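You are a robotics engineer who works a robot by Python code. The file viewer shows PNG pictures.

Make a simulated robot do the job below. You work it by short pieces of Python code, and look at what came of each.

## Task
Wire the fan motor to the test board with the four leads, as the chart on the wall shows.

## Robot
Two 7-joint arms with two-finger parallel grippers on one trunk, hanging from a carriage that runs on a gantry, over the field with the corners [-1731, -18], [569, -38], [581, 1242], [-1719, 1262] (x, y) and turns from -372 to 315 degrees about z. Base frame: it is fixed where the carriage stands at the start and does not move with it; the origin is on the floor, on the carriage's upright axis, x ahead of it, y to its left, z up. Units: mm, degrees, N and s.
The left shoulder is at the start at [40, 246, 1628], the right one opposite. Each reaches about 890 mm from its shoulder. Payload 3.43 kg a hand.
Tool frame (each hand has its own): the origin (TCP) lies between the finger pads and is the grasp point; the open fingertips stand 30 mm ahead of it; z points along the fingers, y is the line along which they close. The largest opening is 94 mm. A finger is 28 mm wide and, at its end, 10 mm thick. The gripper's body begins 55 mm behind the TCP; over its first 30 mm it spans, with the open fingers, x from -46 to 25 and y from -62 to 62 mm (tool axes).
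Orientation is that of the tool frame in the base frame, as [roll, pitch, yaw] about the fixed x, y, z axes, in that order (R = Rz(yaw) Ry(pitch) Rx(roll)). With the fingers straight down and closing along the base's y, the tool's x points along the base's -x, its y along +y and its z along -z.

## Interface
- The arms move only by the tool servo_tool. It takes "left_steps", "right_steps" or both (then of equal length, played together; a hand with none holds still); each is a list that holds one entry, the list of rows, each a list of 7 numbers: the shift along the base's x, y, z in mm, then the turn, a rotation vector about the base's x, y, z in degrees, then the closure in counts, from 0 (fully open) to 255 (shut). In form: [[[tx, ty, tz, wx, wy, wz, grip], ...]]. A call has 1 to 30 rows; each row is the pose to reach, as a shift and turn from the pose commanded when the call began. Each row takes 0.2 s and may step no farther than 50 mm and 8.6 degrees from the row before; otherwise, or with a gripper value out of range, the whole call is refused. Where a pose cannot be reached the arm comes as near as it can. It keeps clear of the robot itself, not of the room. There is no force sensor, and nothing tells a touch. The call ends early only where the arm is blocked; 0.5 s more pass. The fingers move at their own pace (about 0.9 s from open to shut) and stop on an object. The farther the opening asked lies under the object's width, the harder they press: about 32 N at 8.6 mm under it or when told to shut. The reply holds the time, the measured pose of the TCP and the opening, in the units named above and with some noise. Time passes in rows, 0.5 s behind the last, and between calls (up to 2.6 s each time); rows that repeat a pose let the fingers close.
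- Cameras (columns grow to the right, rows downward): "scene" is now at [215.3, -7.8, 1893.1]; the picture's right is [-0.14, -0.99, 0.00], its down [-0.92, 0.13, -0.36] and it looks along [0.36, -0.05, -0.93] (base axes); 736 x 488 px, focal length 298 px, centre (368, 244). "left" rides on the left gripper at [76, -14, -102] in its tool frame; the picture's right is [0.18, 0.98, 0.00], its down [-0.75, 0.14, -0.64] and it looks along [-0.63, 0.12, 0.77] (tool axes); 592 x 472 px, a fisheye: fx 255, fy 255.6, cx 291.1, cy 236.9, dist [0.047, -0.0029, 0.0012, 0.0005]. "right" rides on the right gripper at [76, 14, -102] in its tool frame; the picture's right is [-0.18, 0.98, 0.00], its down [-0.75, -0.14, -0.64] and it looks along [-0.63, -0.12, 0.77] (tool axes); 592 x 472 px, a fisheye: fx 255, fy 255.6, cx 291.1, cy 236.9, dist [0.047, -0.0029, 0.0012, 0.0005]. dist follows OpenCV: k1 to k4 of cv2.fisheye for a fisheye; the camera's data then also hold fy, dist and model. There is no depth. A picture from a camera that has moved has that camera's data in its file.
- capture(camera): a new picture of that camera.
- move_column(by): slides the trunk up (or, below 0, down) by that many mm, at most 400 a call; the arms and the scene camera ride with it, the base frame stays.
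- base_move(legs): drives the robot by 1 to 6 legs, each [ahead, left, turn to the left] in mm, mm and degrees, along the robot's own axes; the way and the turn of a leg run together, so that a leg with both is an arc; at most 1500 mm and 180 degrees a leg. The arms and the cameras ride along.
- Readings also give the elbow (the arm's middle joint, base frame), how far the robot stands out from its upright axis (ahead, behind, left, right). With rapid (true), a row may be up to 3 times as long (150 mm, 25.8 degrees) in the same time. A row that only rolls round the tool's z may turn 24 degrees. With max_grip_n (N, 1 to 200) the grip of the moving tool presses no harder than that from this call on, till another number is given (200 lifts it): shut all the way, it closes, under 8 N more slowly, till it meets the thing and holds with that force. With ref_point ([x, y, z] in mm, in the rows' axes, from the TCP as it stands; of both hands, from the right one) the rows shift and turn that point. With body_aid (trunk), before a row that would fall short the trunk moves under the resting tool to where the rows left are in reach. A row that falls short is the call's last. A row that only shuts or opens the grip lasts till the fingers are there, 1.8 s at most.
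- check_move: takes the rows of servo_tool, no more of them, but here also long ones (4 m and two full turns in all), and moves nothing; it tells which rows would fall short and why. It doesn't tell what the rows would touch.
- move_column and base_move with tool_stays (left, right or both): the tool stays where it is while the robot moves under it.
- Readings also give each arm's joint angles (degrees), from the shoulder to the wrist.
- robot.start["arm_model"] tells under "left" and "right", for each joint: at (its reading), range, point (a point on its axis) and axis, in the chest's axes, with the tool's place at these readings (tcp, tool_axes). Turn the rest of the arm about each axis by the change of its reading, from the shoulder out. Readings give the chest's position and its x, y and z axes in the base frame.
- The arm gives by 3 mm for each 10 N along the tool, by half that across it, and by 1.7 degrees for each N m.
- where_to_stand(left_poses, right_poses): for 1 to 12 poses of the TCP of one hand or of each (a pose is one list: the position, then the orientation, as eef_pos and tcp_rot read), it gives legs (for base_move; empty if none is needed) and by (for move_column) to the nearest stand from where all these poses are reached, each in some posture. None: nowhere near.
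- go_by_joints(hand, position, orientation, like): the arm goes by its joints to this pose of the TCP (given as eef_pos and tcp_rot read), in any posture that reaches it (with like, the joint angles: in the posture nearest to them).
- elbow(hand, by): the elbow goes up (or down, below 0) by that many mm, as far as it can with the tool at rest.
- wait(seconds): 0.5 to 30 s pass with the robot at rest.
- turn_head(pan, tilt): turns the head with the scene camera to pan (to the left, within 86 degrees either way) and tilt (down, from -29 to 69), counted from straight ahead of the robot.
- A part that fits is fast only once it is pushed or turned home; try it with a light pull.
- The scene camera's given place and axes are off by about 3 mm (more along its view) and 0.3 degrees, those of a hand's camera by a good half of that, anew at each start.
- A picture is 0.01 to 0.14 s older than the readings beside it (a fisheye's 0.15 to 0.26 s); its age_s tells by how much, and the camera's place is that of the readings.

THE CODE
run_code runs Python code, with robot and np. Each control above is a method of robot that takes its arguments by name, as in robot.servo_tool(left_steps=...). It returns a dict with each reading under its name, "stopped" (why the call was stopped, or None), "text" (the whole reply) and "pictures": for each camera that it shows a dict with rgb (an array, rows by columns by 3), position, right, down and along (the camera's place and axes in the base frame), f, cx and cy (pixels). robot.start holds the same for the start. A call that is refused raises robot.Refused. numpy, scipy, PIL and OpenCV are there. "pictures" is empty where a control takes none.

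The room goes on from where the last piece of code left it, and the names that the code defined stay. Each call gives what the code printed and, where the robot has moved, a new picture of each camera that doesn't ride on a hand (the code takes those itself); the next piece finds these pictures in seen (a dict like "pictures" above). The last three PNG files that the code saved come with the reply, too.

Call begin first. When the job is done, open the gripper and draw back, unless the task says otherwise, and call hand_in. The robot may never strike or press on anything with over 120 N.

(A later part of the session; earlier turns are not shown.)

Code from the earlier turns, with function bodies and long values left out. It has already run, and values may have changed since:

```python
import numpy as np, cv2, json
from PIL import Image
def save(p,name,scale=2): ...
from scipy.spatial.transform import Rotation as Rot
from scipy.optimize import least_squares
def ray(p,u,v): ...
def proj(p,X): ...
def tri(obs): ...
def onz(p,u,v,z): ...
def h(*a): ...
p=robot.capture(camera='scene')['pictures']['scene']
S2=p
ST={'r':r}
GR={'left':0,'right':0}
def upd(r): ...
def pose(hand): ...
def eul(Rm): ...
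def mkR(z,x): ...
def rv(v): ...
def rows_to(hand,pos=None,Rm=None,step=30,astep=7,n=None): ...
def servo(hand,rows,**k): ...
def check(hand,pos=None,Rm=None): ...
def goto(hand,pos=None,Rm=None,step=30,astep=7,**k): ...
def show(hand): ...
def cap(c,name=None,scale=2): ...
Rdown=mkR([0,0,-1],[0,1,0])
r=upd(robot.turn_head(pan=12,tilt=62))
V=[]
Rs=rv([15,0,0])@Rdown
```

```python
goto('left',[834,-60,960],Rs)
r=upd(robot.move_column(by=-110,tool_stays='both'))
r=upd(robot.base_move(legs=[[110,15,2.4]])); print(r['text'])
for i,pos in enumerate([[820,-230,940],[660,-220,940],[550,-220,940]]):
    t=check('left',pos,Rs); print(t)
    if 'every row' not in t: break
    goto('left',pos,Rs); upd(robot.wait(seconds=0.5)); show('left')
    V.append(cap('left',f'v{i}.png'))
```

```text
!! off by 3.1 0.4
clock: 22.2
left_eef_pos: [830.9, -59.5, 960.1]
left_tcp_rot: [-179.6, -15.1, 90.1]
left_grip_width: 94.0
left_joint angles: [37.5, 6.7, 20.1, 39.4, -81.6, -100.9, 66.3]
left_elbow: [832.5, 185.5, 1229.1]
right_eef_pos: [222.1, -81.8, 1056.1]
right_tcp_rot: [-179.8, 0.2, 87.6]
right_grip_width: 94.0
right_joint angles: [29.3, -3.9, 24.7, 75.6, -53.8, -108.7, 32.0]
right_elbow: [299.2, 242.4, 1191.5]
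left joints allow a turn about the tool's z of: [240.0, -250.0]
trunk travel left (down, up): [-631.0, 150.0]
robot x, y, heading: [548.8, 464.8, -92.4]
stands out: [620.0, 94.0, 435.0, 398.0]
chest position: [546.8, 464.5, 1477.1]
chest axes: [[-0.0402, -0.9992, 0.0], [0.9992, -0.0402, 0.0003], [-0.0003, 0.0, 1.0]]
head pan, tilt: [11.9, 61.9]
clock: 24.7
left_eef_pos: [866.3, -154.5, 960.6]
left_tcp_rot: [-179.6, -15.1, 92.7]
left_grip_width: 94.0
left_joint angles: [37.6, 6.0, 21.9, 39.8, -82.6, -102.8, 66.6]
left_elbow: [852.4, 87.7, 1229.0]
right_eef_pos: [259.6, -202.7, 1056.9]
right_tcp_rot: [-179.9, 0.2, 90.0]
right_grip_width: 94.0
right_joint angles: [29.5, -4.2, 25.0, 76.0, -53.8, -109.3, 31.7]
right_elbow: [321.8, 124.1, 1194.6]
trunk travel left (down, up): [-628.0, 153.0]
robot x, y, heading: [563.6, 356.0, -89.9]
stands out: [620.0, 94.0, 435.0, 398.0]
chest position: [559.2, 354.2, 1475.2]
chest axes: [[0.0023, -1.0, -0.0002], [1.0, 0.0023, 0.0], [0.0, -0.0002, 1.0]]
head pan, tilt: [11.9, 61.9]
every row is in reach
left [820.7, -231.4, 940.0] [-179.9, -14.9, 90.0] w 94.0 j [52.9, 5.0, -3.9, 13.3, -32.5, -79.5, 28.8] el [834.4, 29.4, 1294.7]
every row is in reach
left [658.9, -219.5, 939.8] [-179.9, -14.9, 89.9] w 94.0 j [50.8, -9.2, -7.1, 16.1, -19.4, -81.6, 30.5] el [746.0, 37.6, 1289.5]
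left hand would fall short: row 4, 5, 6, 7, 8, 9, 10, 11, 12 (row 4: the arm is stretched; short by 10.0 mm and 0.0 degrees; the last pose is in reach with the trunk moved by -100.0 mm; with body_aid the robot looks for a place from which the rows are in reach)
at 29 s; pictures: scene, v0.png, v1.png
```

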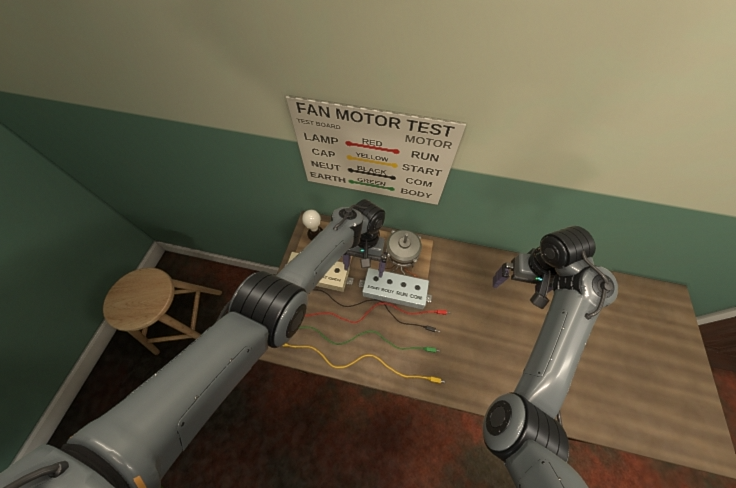

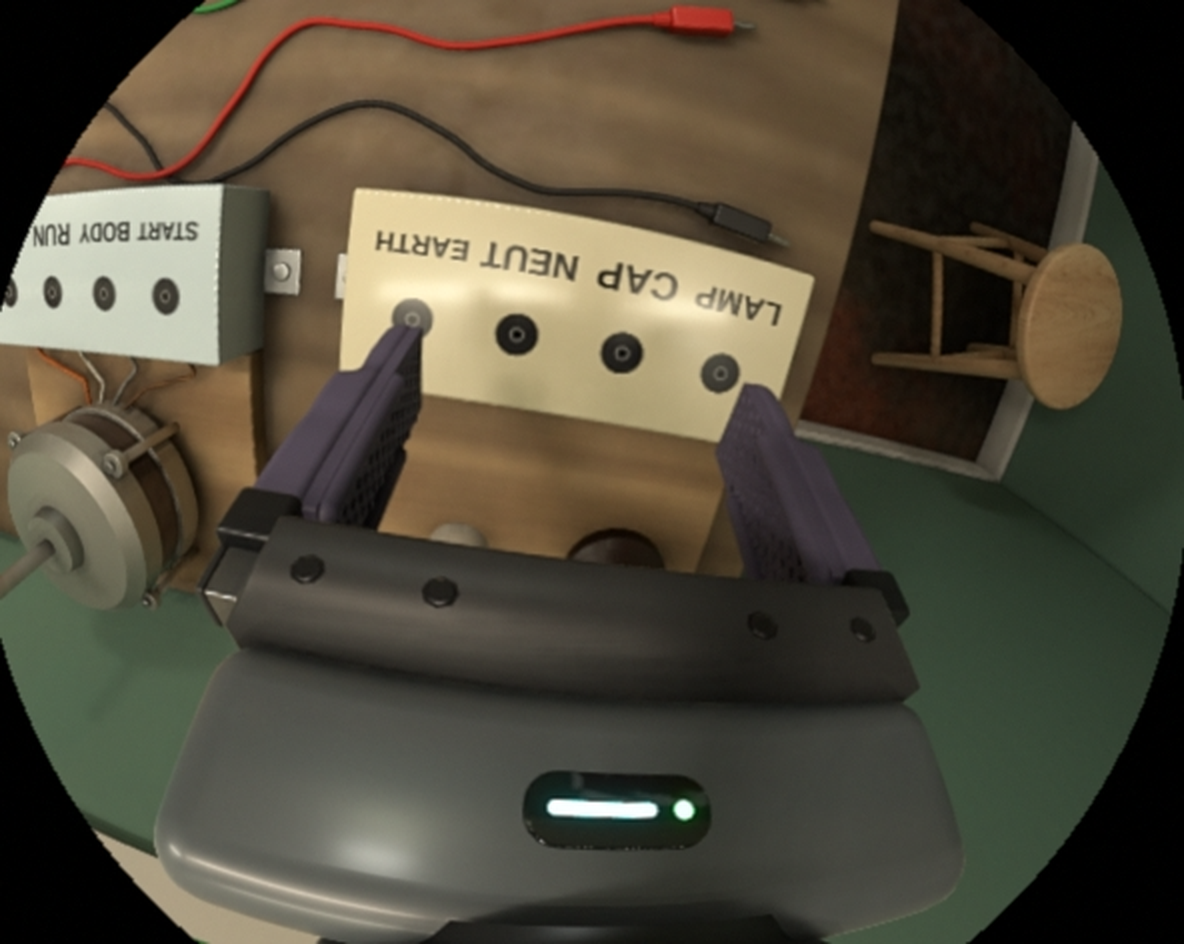

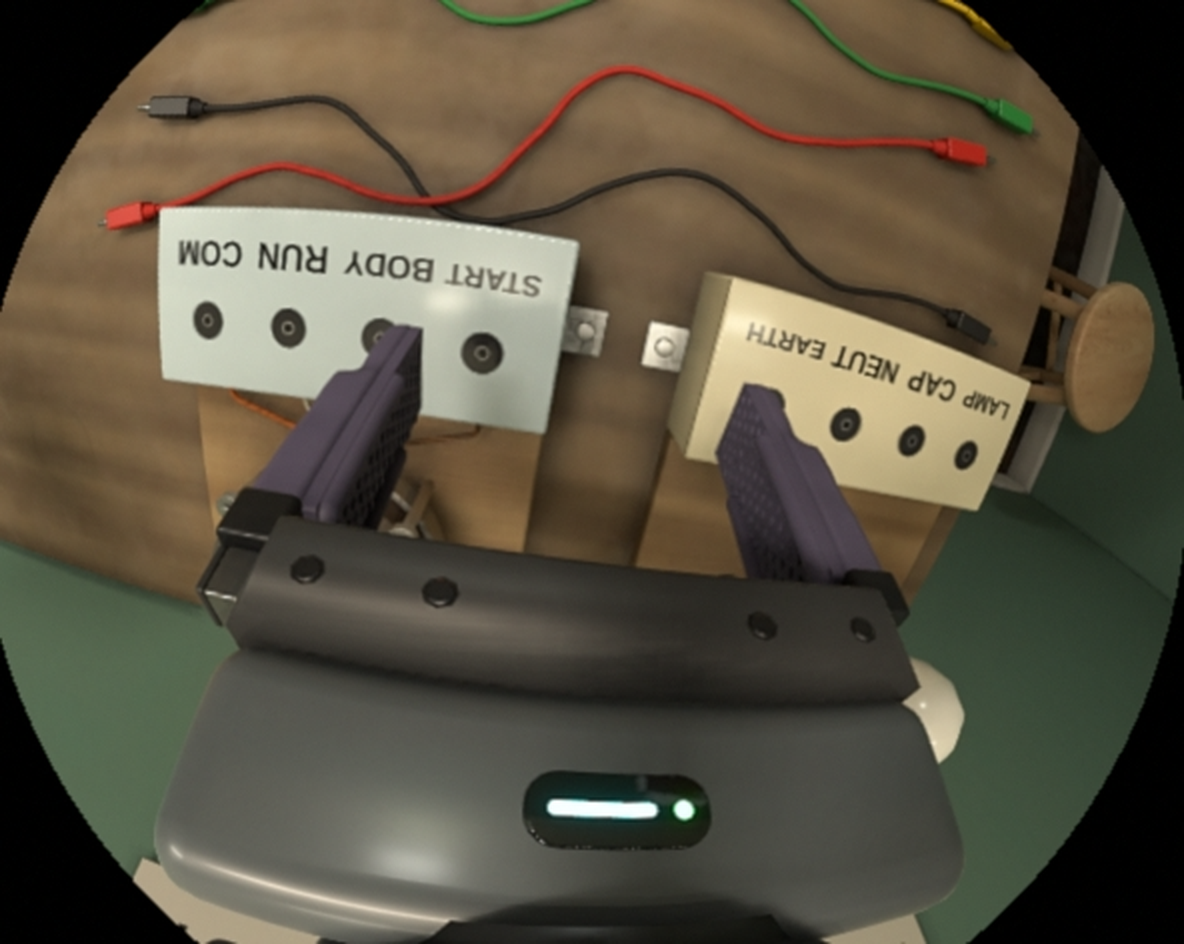

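```python
goto('left',[700,-130,1090],Rs)
goto('right',[230,-150,1120],Rdown)
r=upd(robot.move_column(by=-130)); print(r['text'])
for i,pos in enumerate([[560,-220,940],[470,-150,930],[480,-30,930]]):
    t=check('left',pos,Rs); print(t)
    if 'every row' not in t: break
    goto('left',pos,Rs); upd(robot.wait(seconds=0.5)); show('left')
    V.append(cap('left',f'v{i}.png'))
```

```text
!! off by 70.9 0.2
clock: 30.3
left_eef_pos: [683.1, -165.5, 1031.0]
left_tcp_rot: [179.8, -15.0, 90.1]
left_grip_width: 94.0
left_joint angles: [27.7, -13.1, 4.7, 69.0, -31.8, -115.3, 34.6]
left_elbow: [734.2, 135.2, 1201.0]
left hand out of reach, approached as far as the arm can: row 4 (row 4: joint 6 at its end (1 is at the shoulder); short by 10.0 mm and 0.0 degrees)
right_eef_pos: [259.9, -203.7, 1056.5]
right_tcp_rot: [-179.9, 0.2, 90.0]
right_grip_width: 94.0
right_joint angles: [29.4, -4.1, 24.9, 75.9, -53.8, -109.1, 31.8]
right_elbow: [325.7, 124.5, 1195.3]
left joints allow a turn about the tool's z of: [0.0, -180.0]
trunk travel left (down, up): [-628.0, 153.0]
robot x, y, heading: [563.7, 355.6, -89.9]
stands out: [633.0, 94.0, 315.0, 398.0]
chest position: [559.2, 355.9, 1475.6]
chest axes: [[0.0023, -1.0, 0.0001], [1.0, 0.0023, 0.0], [0.0, 0.0001, 1.0]]
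head pan, tilt: [11.9, 61.9]
!! off by 88.4 0.2
clock: 30.6
left_eef_pos: [683.2, -165.2, 1030.9]
left_tcp_rot: [179.8, -15.0, 90.1]
left_grip_width: 94.0
left_joint angles: [27.7, -13.1, 4.8, 69.1, -31.8, -115.3, 34.7]
left_elbow: [734.2, 135.2, 1201.0]
right_eef_pos: [259.9, -203.7, 1056.5]
right_tcp_rot: [-179.9, 0.2, 90.0]
right_grip_width: 94.0
right_joint angles: [29.4, -4.1, 24.9, 75.9, -53.8, -109.1, 31.8]
right_elbow: [325.7, 124.5, 1195.3]
right hand out of reach, approached as far as the arm can: row 1 (row 1: the arm would meet the robot's body; short by 30.0 mm and 0.0 degrees)
right joints allow a turn about the tool's z of: [230.0, 0.0]
trunk travel left (down, up): [-628.0, 153.0]
robot x, y, heading: [563.7, 355.6, -89.9]
stands out: [632.0, 94.0, 315.0, 398.0]
chest position: [559.3, 355.9, 1475.6]
chest axes: [[0.0023, -1.0, 0.0001], [1.0, 0.0023, 0.0], [0.0, 0.0001, 1.0]]
head pan, tilt: [11.9, 61.9]
clock: 32.8
left_eef_pos: [684.2, -165.6, 902.0]
left_tcp_rot: [179.8, -15.0, 90.1]
left_grip_width: 94.0
left_joint angles: [27.3, -12.6, 3.4, 69.8, -28.6, -115.3, 32.3]
left_elbow: [735.5, 138.2, 1066.8]
right_eef_pos: [258.3, -203.5, 927.1]
right_tcp_rot: [-179.9, 0.3, 90.0]
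right_grip_width: 94.0
right_joint angles: [29.6, -4.2, 25.2, 75.9, -54.1, -109.3, 32.0]
right_elbow: [323.2, 124.7, 1064.9]
trunk travel left (down, up): [-498.0, 283.0]
robot x, y, heading: [563.7, 355.6, -89.9]
stands out: [632.0, 94.0, 315.0, 399.0]
chest position: [559.1, 355.4, 1345.1]
chest axes: [[0.0023, -1.0, 0.0002], [1.0, 0.0023, -0.0001], [0.0001, 0.0002, 1.0]]
head pan, tilt: [11.9, 61.9]
every row is in reach
!! off by 2.4 0.3
clock: 34.2
left_eef_pos: [560.5, -217.9, 941.0]
left_tcp_rot: [179.7, -15.0, 90.1]
left_grip_width: 94.0
left_joint angles: [45.6, -19.2, -4.8, 43.0, -18.9, -106.4, 37.4]
left_elbow: [692.4, 65.5, 1143.4]
right_eef_pos: [258.7, -203.5, 925.4]
right_tcp_rot: [-179.9, 0.2, 90.0]
right_grip_width: 94.0
right_joint angles: [29.6, -4.1, 25.1, 75.9, -54.1, -109.3, 32.0]
right_elbow: [323.2, 124.7, 1064.9]
left joints allow a turn about the tool's z of: [20.0, -160.0]
trunk travel left (down, up): [-498.0, 283.0]
robot x, y, heading: [563.7, 355.6, -89.9]
stands out: [685.0, 94.0, 319.0, 399.0]
chest position: [559.2, 355.6, 1345.1]
chest axes: [[0.0024, -1.0, 0.0], [1.0, 0.0024, 0.0], [0.0, 0.0, 1.0]]
head pan, tilt: [11.9, 61.9]
left [560.8, -217.5, 940.9] [179.8, -15.0, 90.1] w 94.0 j [45.4, -19.2, -4.8, 43.3, -19.0, -106.5, 37.4] el [690.8, 65.7, 1141.2]
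left hand would fall short: row 12 (row 12: joint 2 at its end (1 is at the shoulder); short by 4.0 mm and 0.0 degrees; the last pose is in reach with the trunk moved by -50.0 mm; with body_aid the robot looks for a place from which the rows are in reach)
at 35 s; pictures: scene, v0.png
```

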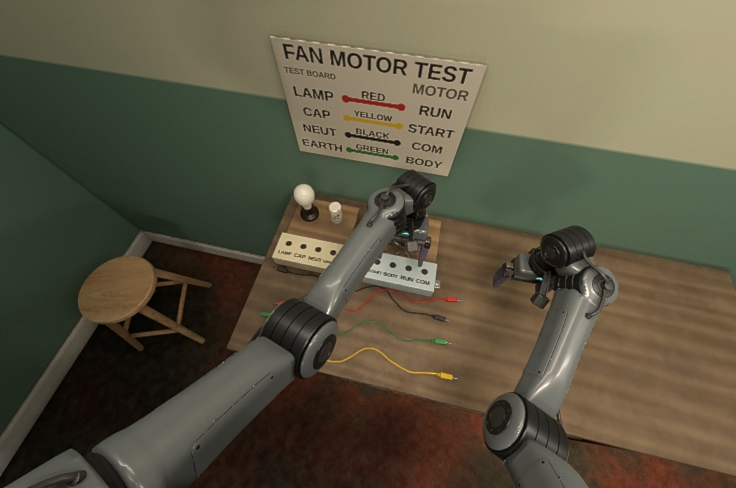

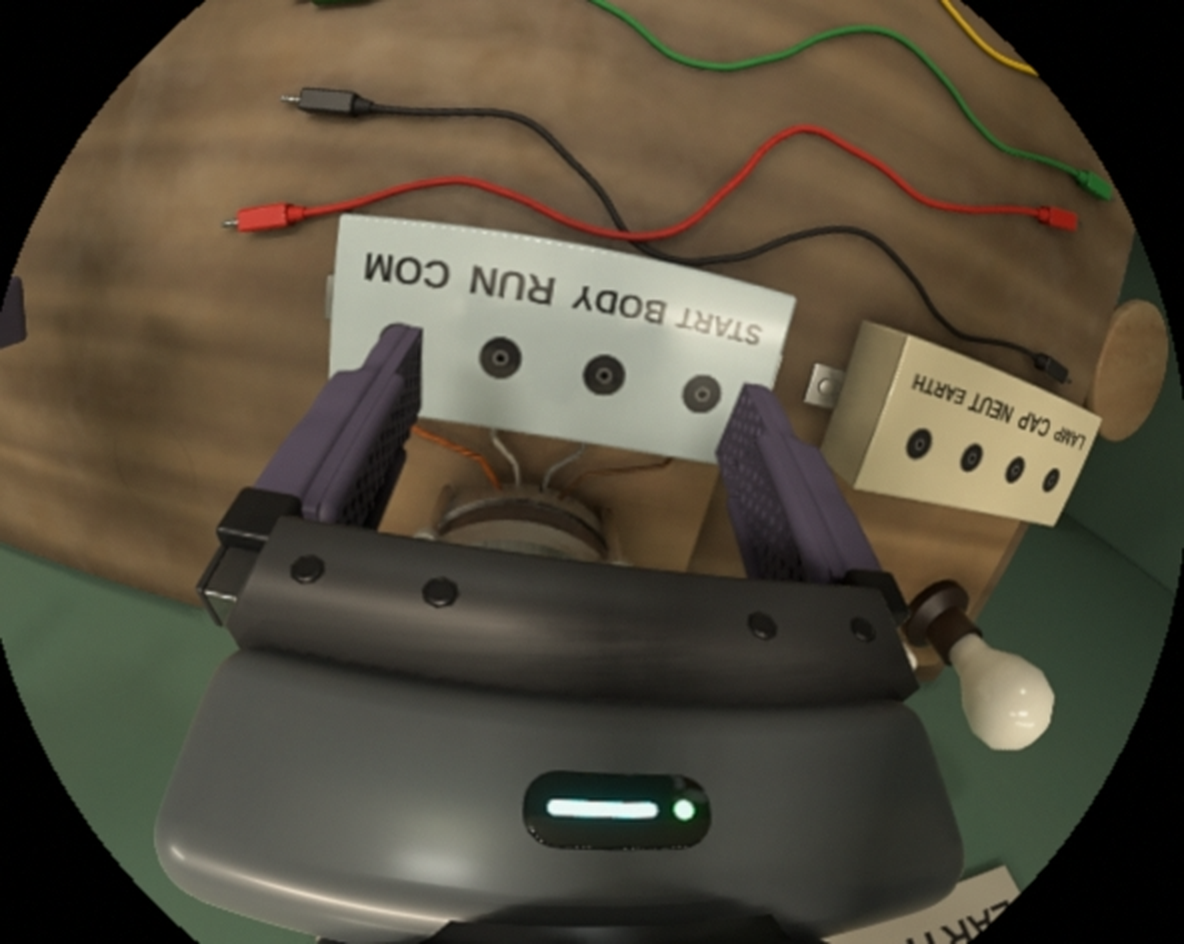

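```python
def goto(hand,pos=None,Rm=None,step=30,astep=7,tol=6,chk=True,**k):
    if chk:
        t=check(hand,pos,Rm)
        if 'every row' not in t: raise RuntimeError(t)
    for it in range(4):
        rows=rows_to(hand,pos,Rm,step,astep)
        r=servo(hand,rows[:30],**k)
        if r['stopped'] or len(rows)<=30: break
    p,Rr=pose(hand)
    e=0 if pos is None else np.linalg.norm(p-pos); ea=0 if Rm is None else np.degrees(Rot.from_matrix(Rm@Rr.T).magnitude())
    if e>tol or ea>3 or r['stopped']:
        print(r['text']); raise RuntimeError(f'off by {e:.1f} mm {ea:.1f} deg')
    return r
print(len(V))
def T(n,*a):
    X,e=tri(h(*[(V[i],u,v) for i,u,v in a])); print(n,X,e); return X
T('LAMP',(2,646,557),(3,720,373),(4,966,455),(5,1051,480))
T('CAP',(2,555,546),(3,622,353),(4,911,440),(5,1015,469))
T('NEUT',(2,461,532),(3,517,334),(4,845,424),(5,971,457))
T('EARTH',(3,412,319),(5,919,443))
T('START',(0,170,656),(2,154,477),(3,166,296),(4,482,353),(5,701,394))
T('BODY',(0,121,639),(2,98,465),(3,104,294),(5,604,375))
T('RUN',(0,77,622),(2,51,454),(3,53,291),(4,288,328),(5,500,358))
T('COM',(0,38,607),(2,11,445),(4,208,320))
T('red L tip',(0,610,446),(1,658,196),(2,696,191),(3,754,27))
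T('red L sh',(0,585,448),(1,632,196),(2,671,191),(3,733,24))
T('red L back',(0,524,451),(1,567,198),(2,607,192),(3,671,20))
T('green L tip',(0,692,390),(1,742,145),(2,777,144))
T('yellow L tip',(0,671,280),(1,718,41),(2,754,41))
T('black L tip',(1,691,418),(2,724,413),(3,789,245))
T('black R tip',(4,138,108),(5,281,98))
T('red R tip',(4,98,224),(5,222,225))
T('box corner top',(3,357,189),(4,735,277),(5,910,336))
T('box corner bot',(4,708,272),(5,864,321))
T('box corner top2',(2,730,468),(3,814,275),(4,1031,381),(5,1101,419))
T('m corner top',(3,224,184),(4,579,241),(5,795,297))
T('m corner top2',(4,161,209),(5,341,214))
T('m corner top back',(3,219,363),(4,545,433))
```

```text
6
LAMP [ 883.5 -222.4  846.6] [[0.2, 0.7], [-0.1, -0.2], [0.1, 0.2], [-0.2, -0.5]]
CAP [ 838.9 -222.   846.2] [[0.3, 0.3], [-0.4, -0.3], [0.4, 0.4], [-0.3, -0.3]]
NEUT [ 794.2 -221.7  845.6] [[0.3, 0.4], [-0.5, -0.0], [0.4, 0.1], [-0.2, -0.4]]
EARTH [ 749.7 -221.3  845.9] [[-0.0, 0.1], [0.0, -0.1]]
START [ 619.9 -220.6  844.2] [[-0.8, -0.6], [0.0, 0.4], [0.1, 0.4], [1.3, 0.5], [-0.2, -0.4]]
BODY [ 575.6 -220.2  844.2] [[-0.9, -0.4], [0.3, 0.5], [0.5, 0.1], [0.3, -0.1]]
RUN [ 529.7 -219.7  843.4] [[-1.0, -0.5], [-0.1, 0.3], [0.1, 0.7], [1.7, 0.3], [-0.3, -0.6]]
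COM [ 484.  -219.8  842.9] [[-0.7, -0.7], [-0.3, 0.3], [1.3, 0.8]]
red L tip [877.4 -51.9 806.8] [[-0.9, -0.4], [-0.1, 0.0], [0.8, 0.3], [0.3, 0.0]]
red L sh [865.8 -54.7 807.9] [[-0.5, -0.1], [0.2, 0.2], [0.9, 0.1], [-0.6, -0.2]]
red L back [836.9 -61.3 806.7] [[-0.3, -0.2], [0.1, 0.3], [0.4, -0.0], [-0.2, -0.2]]
green L tip [911.8 -17.6 805.5] [[-0.2, -0.2], [-0.5, 0.3], [0.7, -0.2]]
yellow L tip [890.9  31.  804.5] [[0.6, 0.1], [-0.8, 0.4], [0.3, -0.4]]
black L tip [ 918.9 -156.5  802.9] [[-0.1, -0.1], [0.7, 0.3], [-0.6, -0.2]]
black R tip [ 398.9 -108.3  810.4] [[-0.0, 0.3], [0.0, -0.3]]
red R tip [ 371.4 -173.   811. ] [[-0.0, 0.4], [0.0, -0.5]]
box corner top [ 719.2 -169.2  845. ] [[-0.3, -0.3], [0.7, 1.0], [-0.5, -0.6]]
box corner bot [ 718.1 -169.3  804.4] [[-0.1, 0.4], [0.1, -0.4]]
box corner top2 [ 912.5 -170.4  848. ] [[1.9, 1.8], [-1.9, -0.7], [-0.4, 0.5], [0.2, -1.2]]
m corner top [ 652.1 -168.1  843.3] [[-0.4, 0.1], [0.8, 0.7], [-0.4, -0.7]]
m corner top2 [ 455.4 -166.8  846.8] [[-0.0, 0.1], [0.0, -0.1]]
m corner top back [ 651.  -251.9  843.3] [[-0.1, 0.5], [0.1, -0.6]]
at 35 s; pictures: none, as the robot has not moved
```

```python
CAM0={'left':dict(position=np.array([76,-14,-102.]),right=np.array([0.18,0.98,0]),down=np.array([-.75,.14,-.64]),along=np.array([-.63,.12,.77]))}
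# exact mounts from the start readings
def toolcam(p,pos,Rm):
    q={k:v for k,v in p.items() if k!='rgb'}
    q['position']=Rm.T@(np.array(p['position'])-pos)
    for k in ['right','down','along']: q[k]=Rm.T@np.array(p[k])
    return q
np.set_printoptions(precision=3,suppress=True)
for hnd in ['left','right']:
    acc=[]
    for i in range(4):
        upd(robot.wait(seconds=0.5)); p=cap(hnd); q=toolcam(p,*pose(hnd)); acc.append(q)
        print(hnd,q['position'],q['right'],q['down'],q['along'])
    CAM0[hnd]=dict(acc[0])
    for k in ['position','right','down','along']: CAM0[hnd][k]=np.mean([a[k] for a in acc],0)
np.set_printoptions(precision=1,suppress=True)
def ony(q,u,v,y):
    o,d=ray(q,u,v); return o+d*(y-o[1])/d[1]
for uv in [(745,385),(716,455),(728,495),(755,578),(830,583)]:
    print(uv,ony(CAM0['left'],uv[0]/2,uv[1]/2,47))
for uv in [(422,328),(421,408),(405,455),(378,528),(322,520)]:
    print(uv,ony(CAM0['left'],uv[0]/2,uv[1]/2,-47))
def crop(p,u,v,w,hh,s,name):
    im=Image.fromarray(np.asarray(p['rgb']).astype(np.uint8))
    u0=int(round(u-w/2));v0=int(round(v-hh/2))
    im=im.crop((u0,v0,u0+w,v0+hh)).resize((w*s,hh*s),Image.BICUBIC)
    if name: im.save(name)
    return im,(u0,v0)
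crop(V[5],280,230,360,180,4,'f.png')
crop(V[0],305,190,100,150,7,'pl.png')
```

```text
left [  75.823  -14.862 -102.105] [ 0.184  0.983 -0.001] [-0.754  0.14  -0.642] [-0.631  0.119  0.767]
left [  75.823  -14.862 -102.105] [ 0.184  0.983 -0.001] [-0.754  0.14  -0.642] [-0.631  0.119  0.767]
left [  75.823  -14.862 -102.105] [ 0.184  0.983 -0.001] [-0.754  0.14  -0.642] [-0.631  0.119  0.767]
left [  75.823  -14.862 -102.105] [ 0.184  0.983 -0.001] [-0.754  0.14  -0.642] [-0.631  0.119  0.767]
right [  77.337   13.618 -104.195] [-0.181  0.983 -0.001] [-0.755 -0.14  -0.641] [-0.631 -0.115  0.768]
right [  77.337   13.618 -104.195] [-0.181  0.983 -0.001] [-0.755 -0.14  -0.641] [-0.631 -0.115  0.768]
right [  77.337   13.618 -104.195] [-0.181  0.983 -0.001] [-0.755 -0.14  -0.641] [-0.631 -0.115  0.768]
right [  77.337   13.618 -104.195] [-0.181  0.983 -0.001] [-0.755 -0.14  -0.641] [-0.631 -0.115  0.768]
(745, 385) [12.  47.  27.8]
(716, 455) [-14.9  47.   27.5]
(728, 495) [-15.3  47.    8.6]
(755, 578) [-14.4  47.  -23.9]
(830, 583) [ 10.6  47.  -45.3]
(422, 328) [ 15.7 -47.   22. ]
(421, 408) [-10.1 -47.   22. ]
(405, 455) [-13.7 -47.    3.9]
(378, 528) [-15.4 -47.  -22. ]
(322, 520) [ 12.7 -47.  -47. ]
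at 39 s; pictures: scene, f.png, pl.png
```

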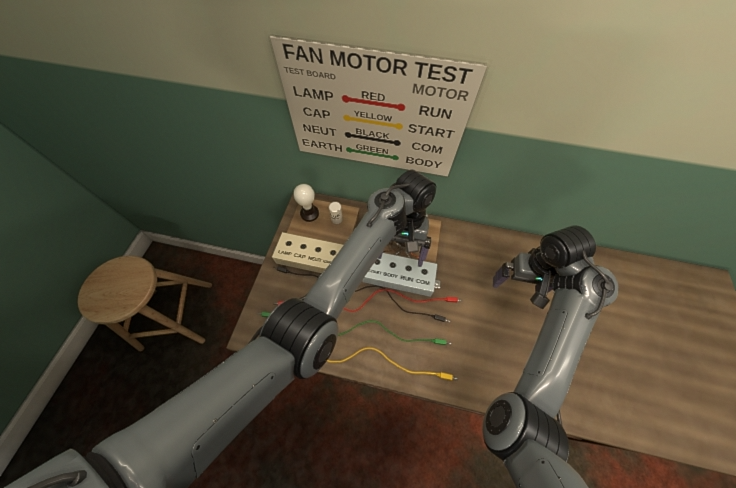

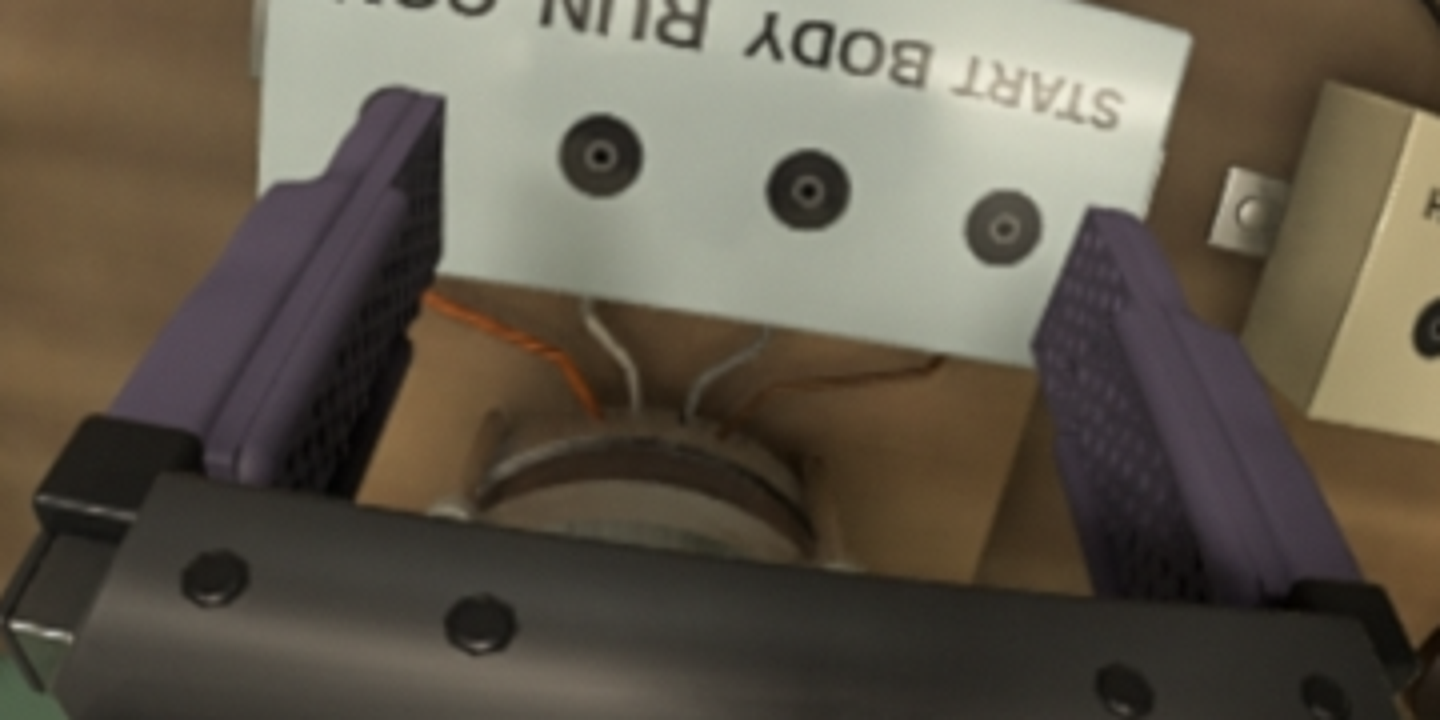

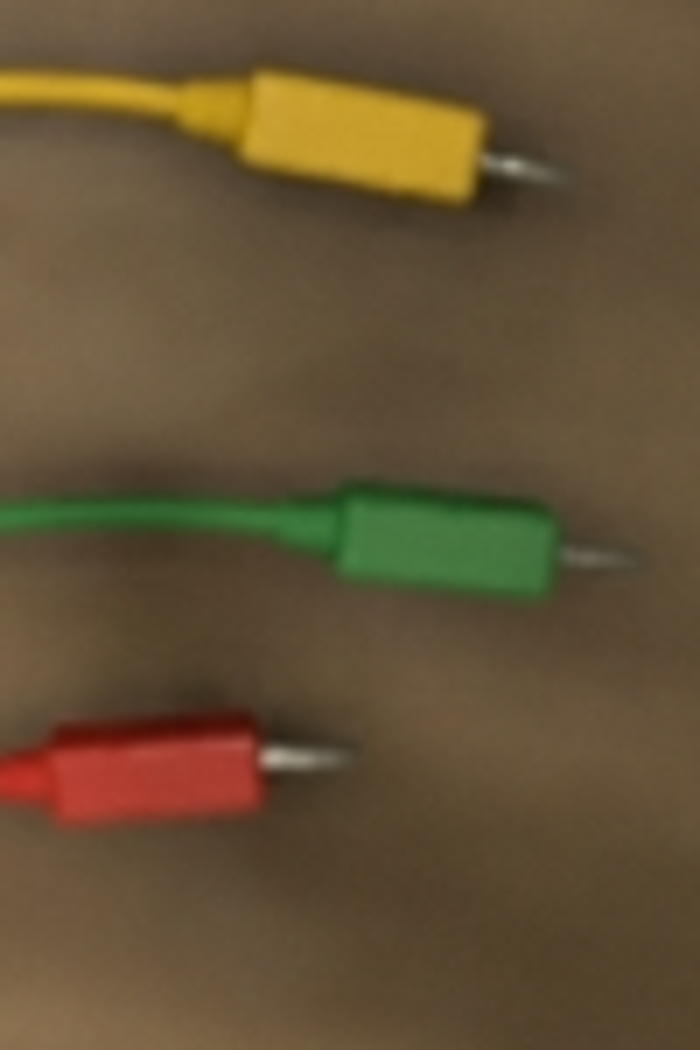

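```python
AM=robot.start['arm_model']
def fk_chest(hand,q,full=False):
    m=AM[hand]; Rm=np.eye(3); t=np.zeros(3); pts=[]
    for i in range(7):
        a=np.array(m['axis'][i],float);a/=np.linalg.norm(a); p=np.array(m['point'][i],float)
        pts.append(Rm@p+t)
        Ri=Rot.from_rotvec(a*np.radians(q[i]-m['at'][i])).as_matrix()
        t=Rm@(p-Ri@p)+t; Rm=Rm@Ri
    P_=Rm@np.array(m['tcp'])+t; R_=Rm@np.array(m['tool_axes']).T
    return (P_,R_,pts) if full else (P_,R_)
def chest():
    r=ST['r']; return np.array(r['chest position']),np.array(r['chest axes']).T
def chest_at(x,y,z,hd): return np.array([x,y,z],float),rv([0,0,hd])
def fk(hand,q,ch=None):
    c,C=ch or chest(); P_,R_,pts=fk_chest(hand,q,True); return C@P_+c,C@R_,[C@p+c for p in pts]
for hnd in ['left','right']:
    P_,R_,pts=fk(hnd,ST['r'][hnd+'_joint angles']); print(P_,eul(R_),pose(hnd)[0],pts[3])
def ik(hand,pos,Rm,ch=None,q0=None,wc=3.0):
    rg=np.array(AM[hand]['range']); mid=rg.mean(1); hw=(rg[:,1]-rg[:,0])/2
    def res(q):
        P_,R_,_=fk(hand,q,ch)
        return np.r_[P_-pos,200*Rot.from_matrix(R_@Rm.T).as_rotvec(),wc*((q-mid)/hw)**3]
    best=None
    starts=[q0] if q0 is not None else [[30,10,0,60,0,-60,s] for s in (-100,0,100)]
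    for s in starts:
        s=np.clip(np.array(s,float),rg[:,0]+1,rg[:,1]-1)
        o=least_squares(res,s,bounds=(rg[:,0],rg[:,1]),max_nfev=60)
        if best is None or o.cost<best.cost: best=o
    q=best.x; return q,np.linalg.norm(best.fun[:6]),np.min(np.minimum(q-rg[:,0],rg[:,1]-q))
def Rgrasp(yaw,a):
    p=np.array([np.cos(np.radians(yaw)),np.sin(np.radians(yaw)),0]); s,c=np.sin(np.radians(a)),np.cos(np.radians(a))
    return mkR(p*s+[0,0,-c],p*c+[0,0,s])
def Rins(yaw,a):
    hh=np.array([np.cos(np.radians(yaw)),np.sin(np.radians(yaw)),0]); s,c=np.sin(np.radians(a)),np.cos(np.radians(a))
    return mkR(hh*c+[0,0,-s],-hh*s+[0,0,-c])
for ch_ in [(560,355,1345,-90),(400,400,1345,-90),(400,400,1280,-90)]:
    print(ch_); ch=chest_at(*ch_)
    for n,pos,Rm in [('gR y',[430,40,832],Rgrasp(180,45)),('gR red',[415,-168,832],Rgrasp(190,45)),('ins START',[620,-197,877],Rins(-90,45)),('ins COM',[485,-197,877],Rins(-90,45)),('ins LAMP',[883,-197,877],Rins(-90,45)),('gL y',[830,30,832],Rgrasp(0,45)),('gL blk',[850,-110,832],Rgrasp(0,45))]:
        for hnd in ['left','right']:
            q,e,m=ik(hnd,np.array(pos,float),Rm,ch); print('  ',n,hnd,np.round(q),round(e,1),round(m))
```

```text
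[ 559.6 -217.   940.1] [179.8 -15.   90.1] [ 560.8 -217.6  940.9] [ 692.2   66.8 1143.3]
[ 259.2 -202.4  925.6] [-179.9    0.    90.2] [ 258.9 -203.3  925.3] [ 325.2  123.5 1064.1]
(560, 355, 1345, -90)
   gR y left [  48.   19. -100.   92.  -23.  -15. -133.] 0.0 39
   gR y right [  15.   20.  -67.   95.    0. -115.  -32.] 36.3 0
   gR red left [  59.    3. -100.   53.  -24.    7. -125.] 0.0 26
   gR red right [  36.    6.  -63.   59.   -2. -104.  -51.] 0.0 11
   ins START left [ 25.  20. -62.  90.  20. -62.  46.] 0.0 43
   ins START right [ 37.   6. -78.  76.  16. -67.  63.] 0.0 29
   ins COM left [ 39.   4. -79.  73.  14. -67.  66.] 0.0 27
   ins COM right [ 23.  21. -60.  91.  19. -61.  46.] 0.0 44
   ins LAMP left [  5.  41. -24.  97. -15. -42.  55.] 0.0 47
   ins LAMP right [ 47. -23. -88.  42.  -2. -53.  90.] 73.9 0
   gL y left [  10.   34.  -57.  103.    0. -115.  -39.] 4.6 0
   gL y right [  48.   -5.  -99.   69.  -25.  -13. -130.] 0.0 18
   gL blk left [  24.   25.  -52.   80.   -1. -108.  -52.] 0.0 7
   gL blk right [  58.  -23. -116.   29.  -19.   18. -117.] 6.4 0
(400, 400, 1345, -90)
   gR y left [  50.   40.  -98.   98.  -25.   -1. -140.] 0.0 32
   gR y right [  27.  -14.  -69.   53.    0. -115.  -30.] 20.0 0
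   gR red left [  62.   19. -103.   58.  -24.   19. -129.] 0.0 42
   gR red right [ 48. -23. -63.  19.  -2. -88. -48.] 31.2 0
   ins START left [ 18.  31. -38.  90.  -6. -50.  52.] 0.0 54
   ins START right [ 50. -23. -84.  33.  -4. -53.  87.] 20.3 0
   ins COM left [ 29.  20. -58.  84.   7. -58.  55.] 0.0 43
   ins COM right [ 44.  -0. -78.  62.   3. -62.  75.] 0.0 23
   ins LAMP left [ 14.  48. -19.  75. -27. -22.  56.] 0.0 57
   ins LAMP right [ 50. -23. -88.  43.  -3. -39.  92.] 207.2 0
   gL y left [   2.   44.  -37.   98.    0. -100.  -55.] 0.0 15
   gL y right [  40.  -23.  -88.   43.  -21.  -11. -146.] 68.3 0
   gL blk left [ 27.  32. -36.  67. -36. -92. -35.] 0.0 23
   gL blk right [  50.  -23.  -92.   35.  -17.   -2. -138.] 133.3 0
(400, 400, 1280, -90)
   gR y left [  52.   45.  -91.  108.  -33.   -5. -135.] 0.0 36
   gR y right [  27.   -8.  -68.   69.    0. -115.  -32.] 67.5 0
   gR red left [  67.   25.  -98.   70.  -30.   14. -127.] 0.0 45
   gR red right [ 51. -23. -60.  23.  -3. -98. -50.] 10.6 0
   ins START left [ 18.  31. -32.  99. -17. -58.  57.] 0.0 45
   ins START right [ 53. -23. -78.  39.  -7. -62.  86.] 3.3 0
   ins COM left [ 32.  24. -56.  93.  -6. -66.  64.] 0.0 47
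   ins COM right [ 46.   3. -73.  73.  -5. -71.  78.] 0.0 26
   ins LAMP left [ 14.  53. -16.  84. -35. -26.  64.] 0.0 49
   ins LAMP right [ 54. -23. -86.  47.  -6. -43.  93.] 192.5 0
   gL y left [  -1.   46.  -29.  109.    1. -108.  -61.] 0.1 7
   gL y right [  46.  -23.  -87.   49.  -26.  -14. -138.] 50.8 0
   gL blk left [  22.   36.  -33.   82.   -6. -101.  -66.] 0.0 14
   gL blk right [  56.  -23.  -92.   39.  -21.   -2. -132.] 112.4 0
at 39 s; pictures: none, as the robot has not moved
```

```python
def base_to(x,y,hd=-90,**k):
    X,Y,H=ST['r']['robot x, y, heading']; c,s=np.cos(np.radians(H)),np.sin(np.radians(H))
    dx,dy=x-X,y-Y
    r=upd(robot.base_move(legs=[[float(c*dx+s*dy),float(-s*dx+c*dy),float(hd-H)]],**k)); print(r['robot x, y, heading']); return r
def look(hands=('left',),n=3,settle=0.5):
    if isinstance(hands,str): hands=(hands,)
    if settle: upd(robot.wait(seconds=settle))
    acc={c:[] for c in hands}; ps={c:[] for c in ('left','right')}
    for i in range(n):
        upd(robot.wait(seconds=0.5))
        for c in ps: ps[c].append(pose(c))
        for c in hands: acc[c].append(cap(c))
    out={}
    for c in hands:
        p=dict(acc[c][-1]); p['rgb']=np.mean([np.asarray(a['rgb'],float) for a in acc[c]],0)
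        p['tool']={k:(np.mean([a[0] for a in ps[k]],0),Rot.from_matrix([a[1] for a in ps[k]]).mean().as_matrix()) for k in ps}
        p['hand']=c; p['sd']=np.std([a[0] for a in ps[c]],0); p['j']=ST['r'][c+'_joint angles']
        out[c]=place(p)
    return out if len(hands)>1 else out[hands[0]]
CAM={k:dict(v) for k,v in CAM0.items()}
def place(p,cam=None):
    cam=cam or CAM[p['hand']]; pos,Rm=p['tool'][p['hand']]; q=dict(p)
    q['position']=pos+Rm@cam['position']
    for k in ['right','down','along']: q[k]=Rm@cam[k]
    return q
base_to(420,400)
show('left');show('right')
C=[]
for i,(pos,Rm) in enumerate([([450,-60,900],Rins(-90,80)),([560,-170,915],Rins(-90,45)),([580,-220,900],Rins(-90,45))]):
    goto('left',pos,Rm); p=look('left'); C.append(p); save(p,f'v{i}.png'); show('left'); print(p['sd'])
```

```text
[415.3, 398.6, -90.1]
left [416.7, -174.1, 941.0] [179.8, -15.0, 90.0] w 94.0 j [45.4, -19.2, -4.8, 43.4, -19.0, -106.4, 37.4] el [549.7, 108.1, 1141.9]
right [114.6, -158.4, 927.1] [-179.9, 0.2, 89.9] w 94.0 j [29.5, -4.2, 25.1, 75.9, -54.1, -109.3, 32.0] el [182.8, 163.8, 1065.2]
left [449.9, -60.5, 898.1] [179.8, 9.8, 90.0] w 94.0 j [10.5, -0.6, -31.8, 96.6, -2.2, -97.6, 34.0] el [642.6, 271.7, 1016.7]
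[0. 0. 0.]
left [560.5, -167.9, 916.2] [-179.6, 45.1, 90.1] w 94.0 j [14.2, 22.7, -39.7, 99.1, 8.3, -61.2, 37.3] el [778.2, 256.4, 1039.4]
[0. 0. 0.]
left [579.2, -219.2, 900.1] [179.6, 45.0, 89.6] w 94.0 j [18.5, 18.7, -34.5, 87.6, 1.6, -55.6, 37.0] el [754.5, 229.0, 1045.2]
[0. 0. 0.]
at 51 s; pictures: scene, v0.png, v1.png, v2.png
```

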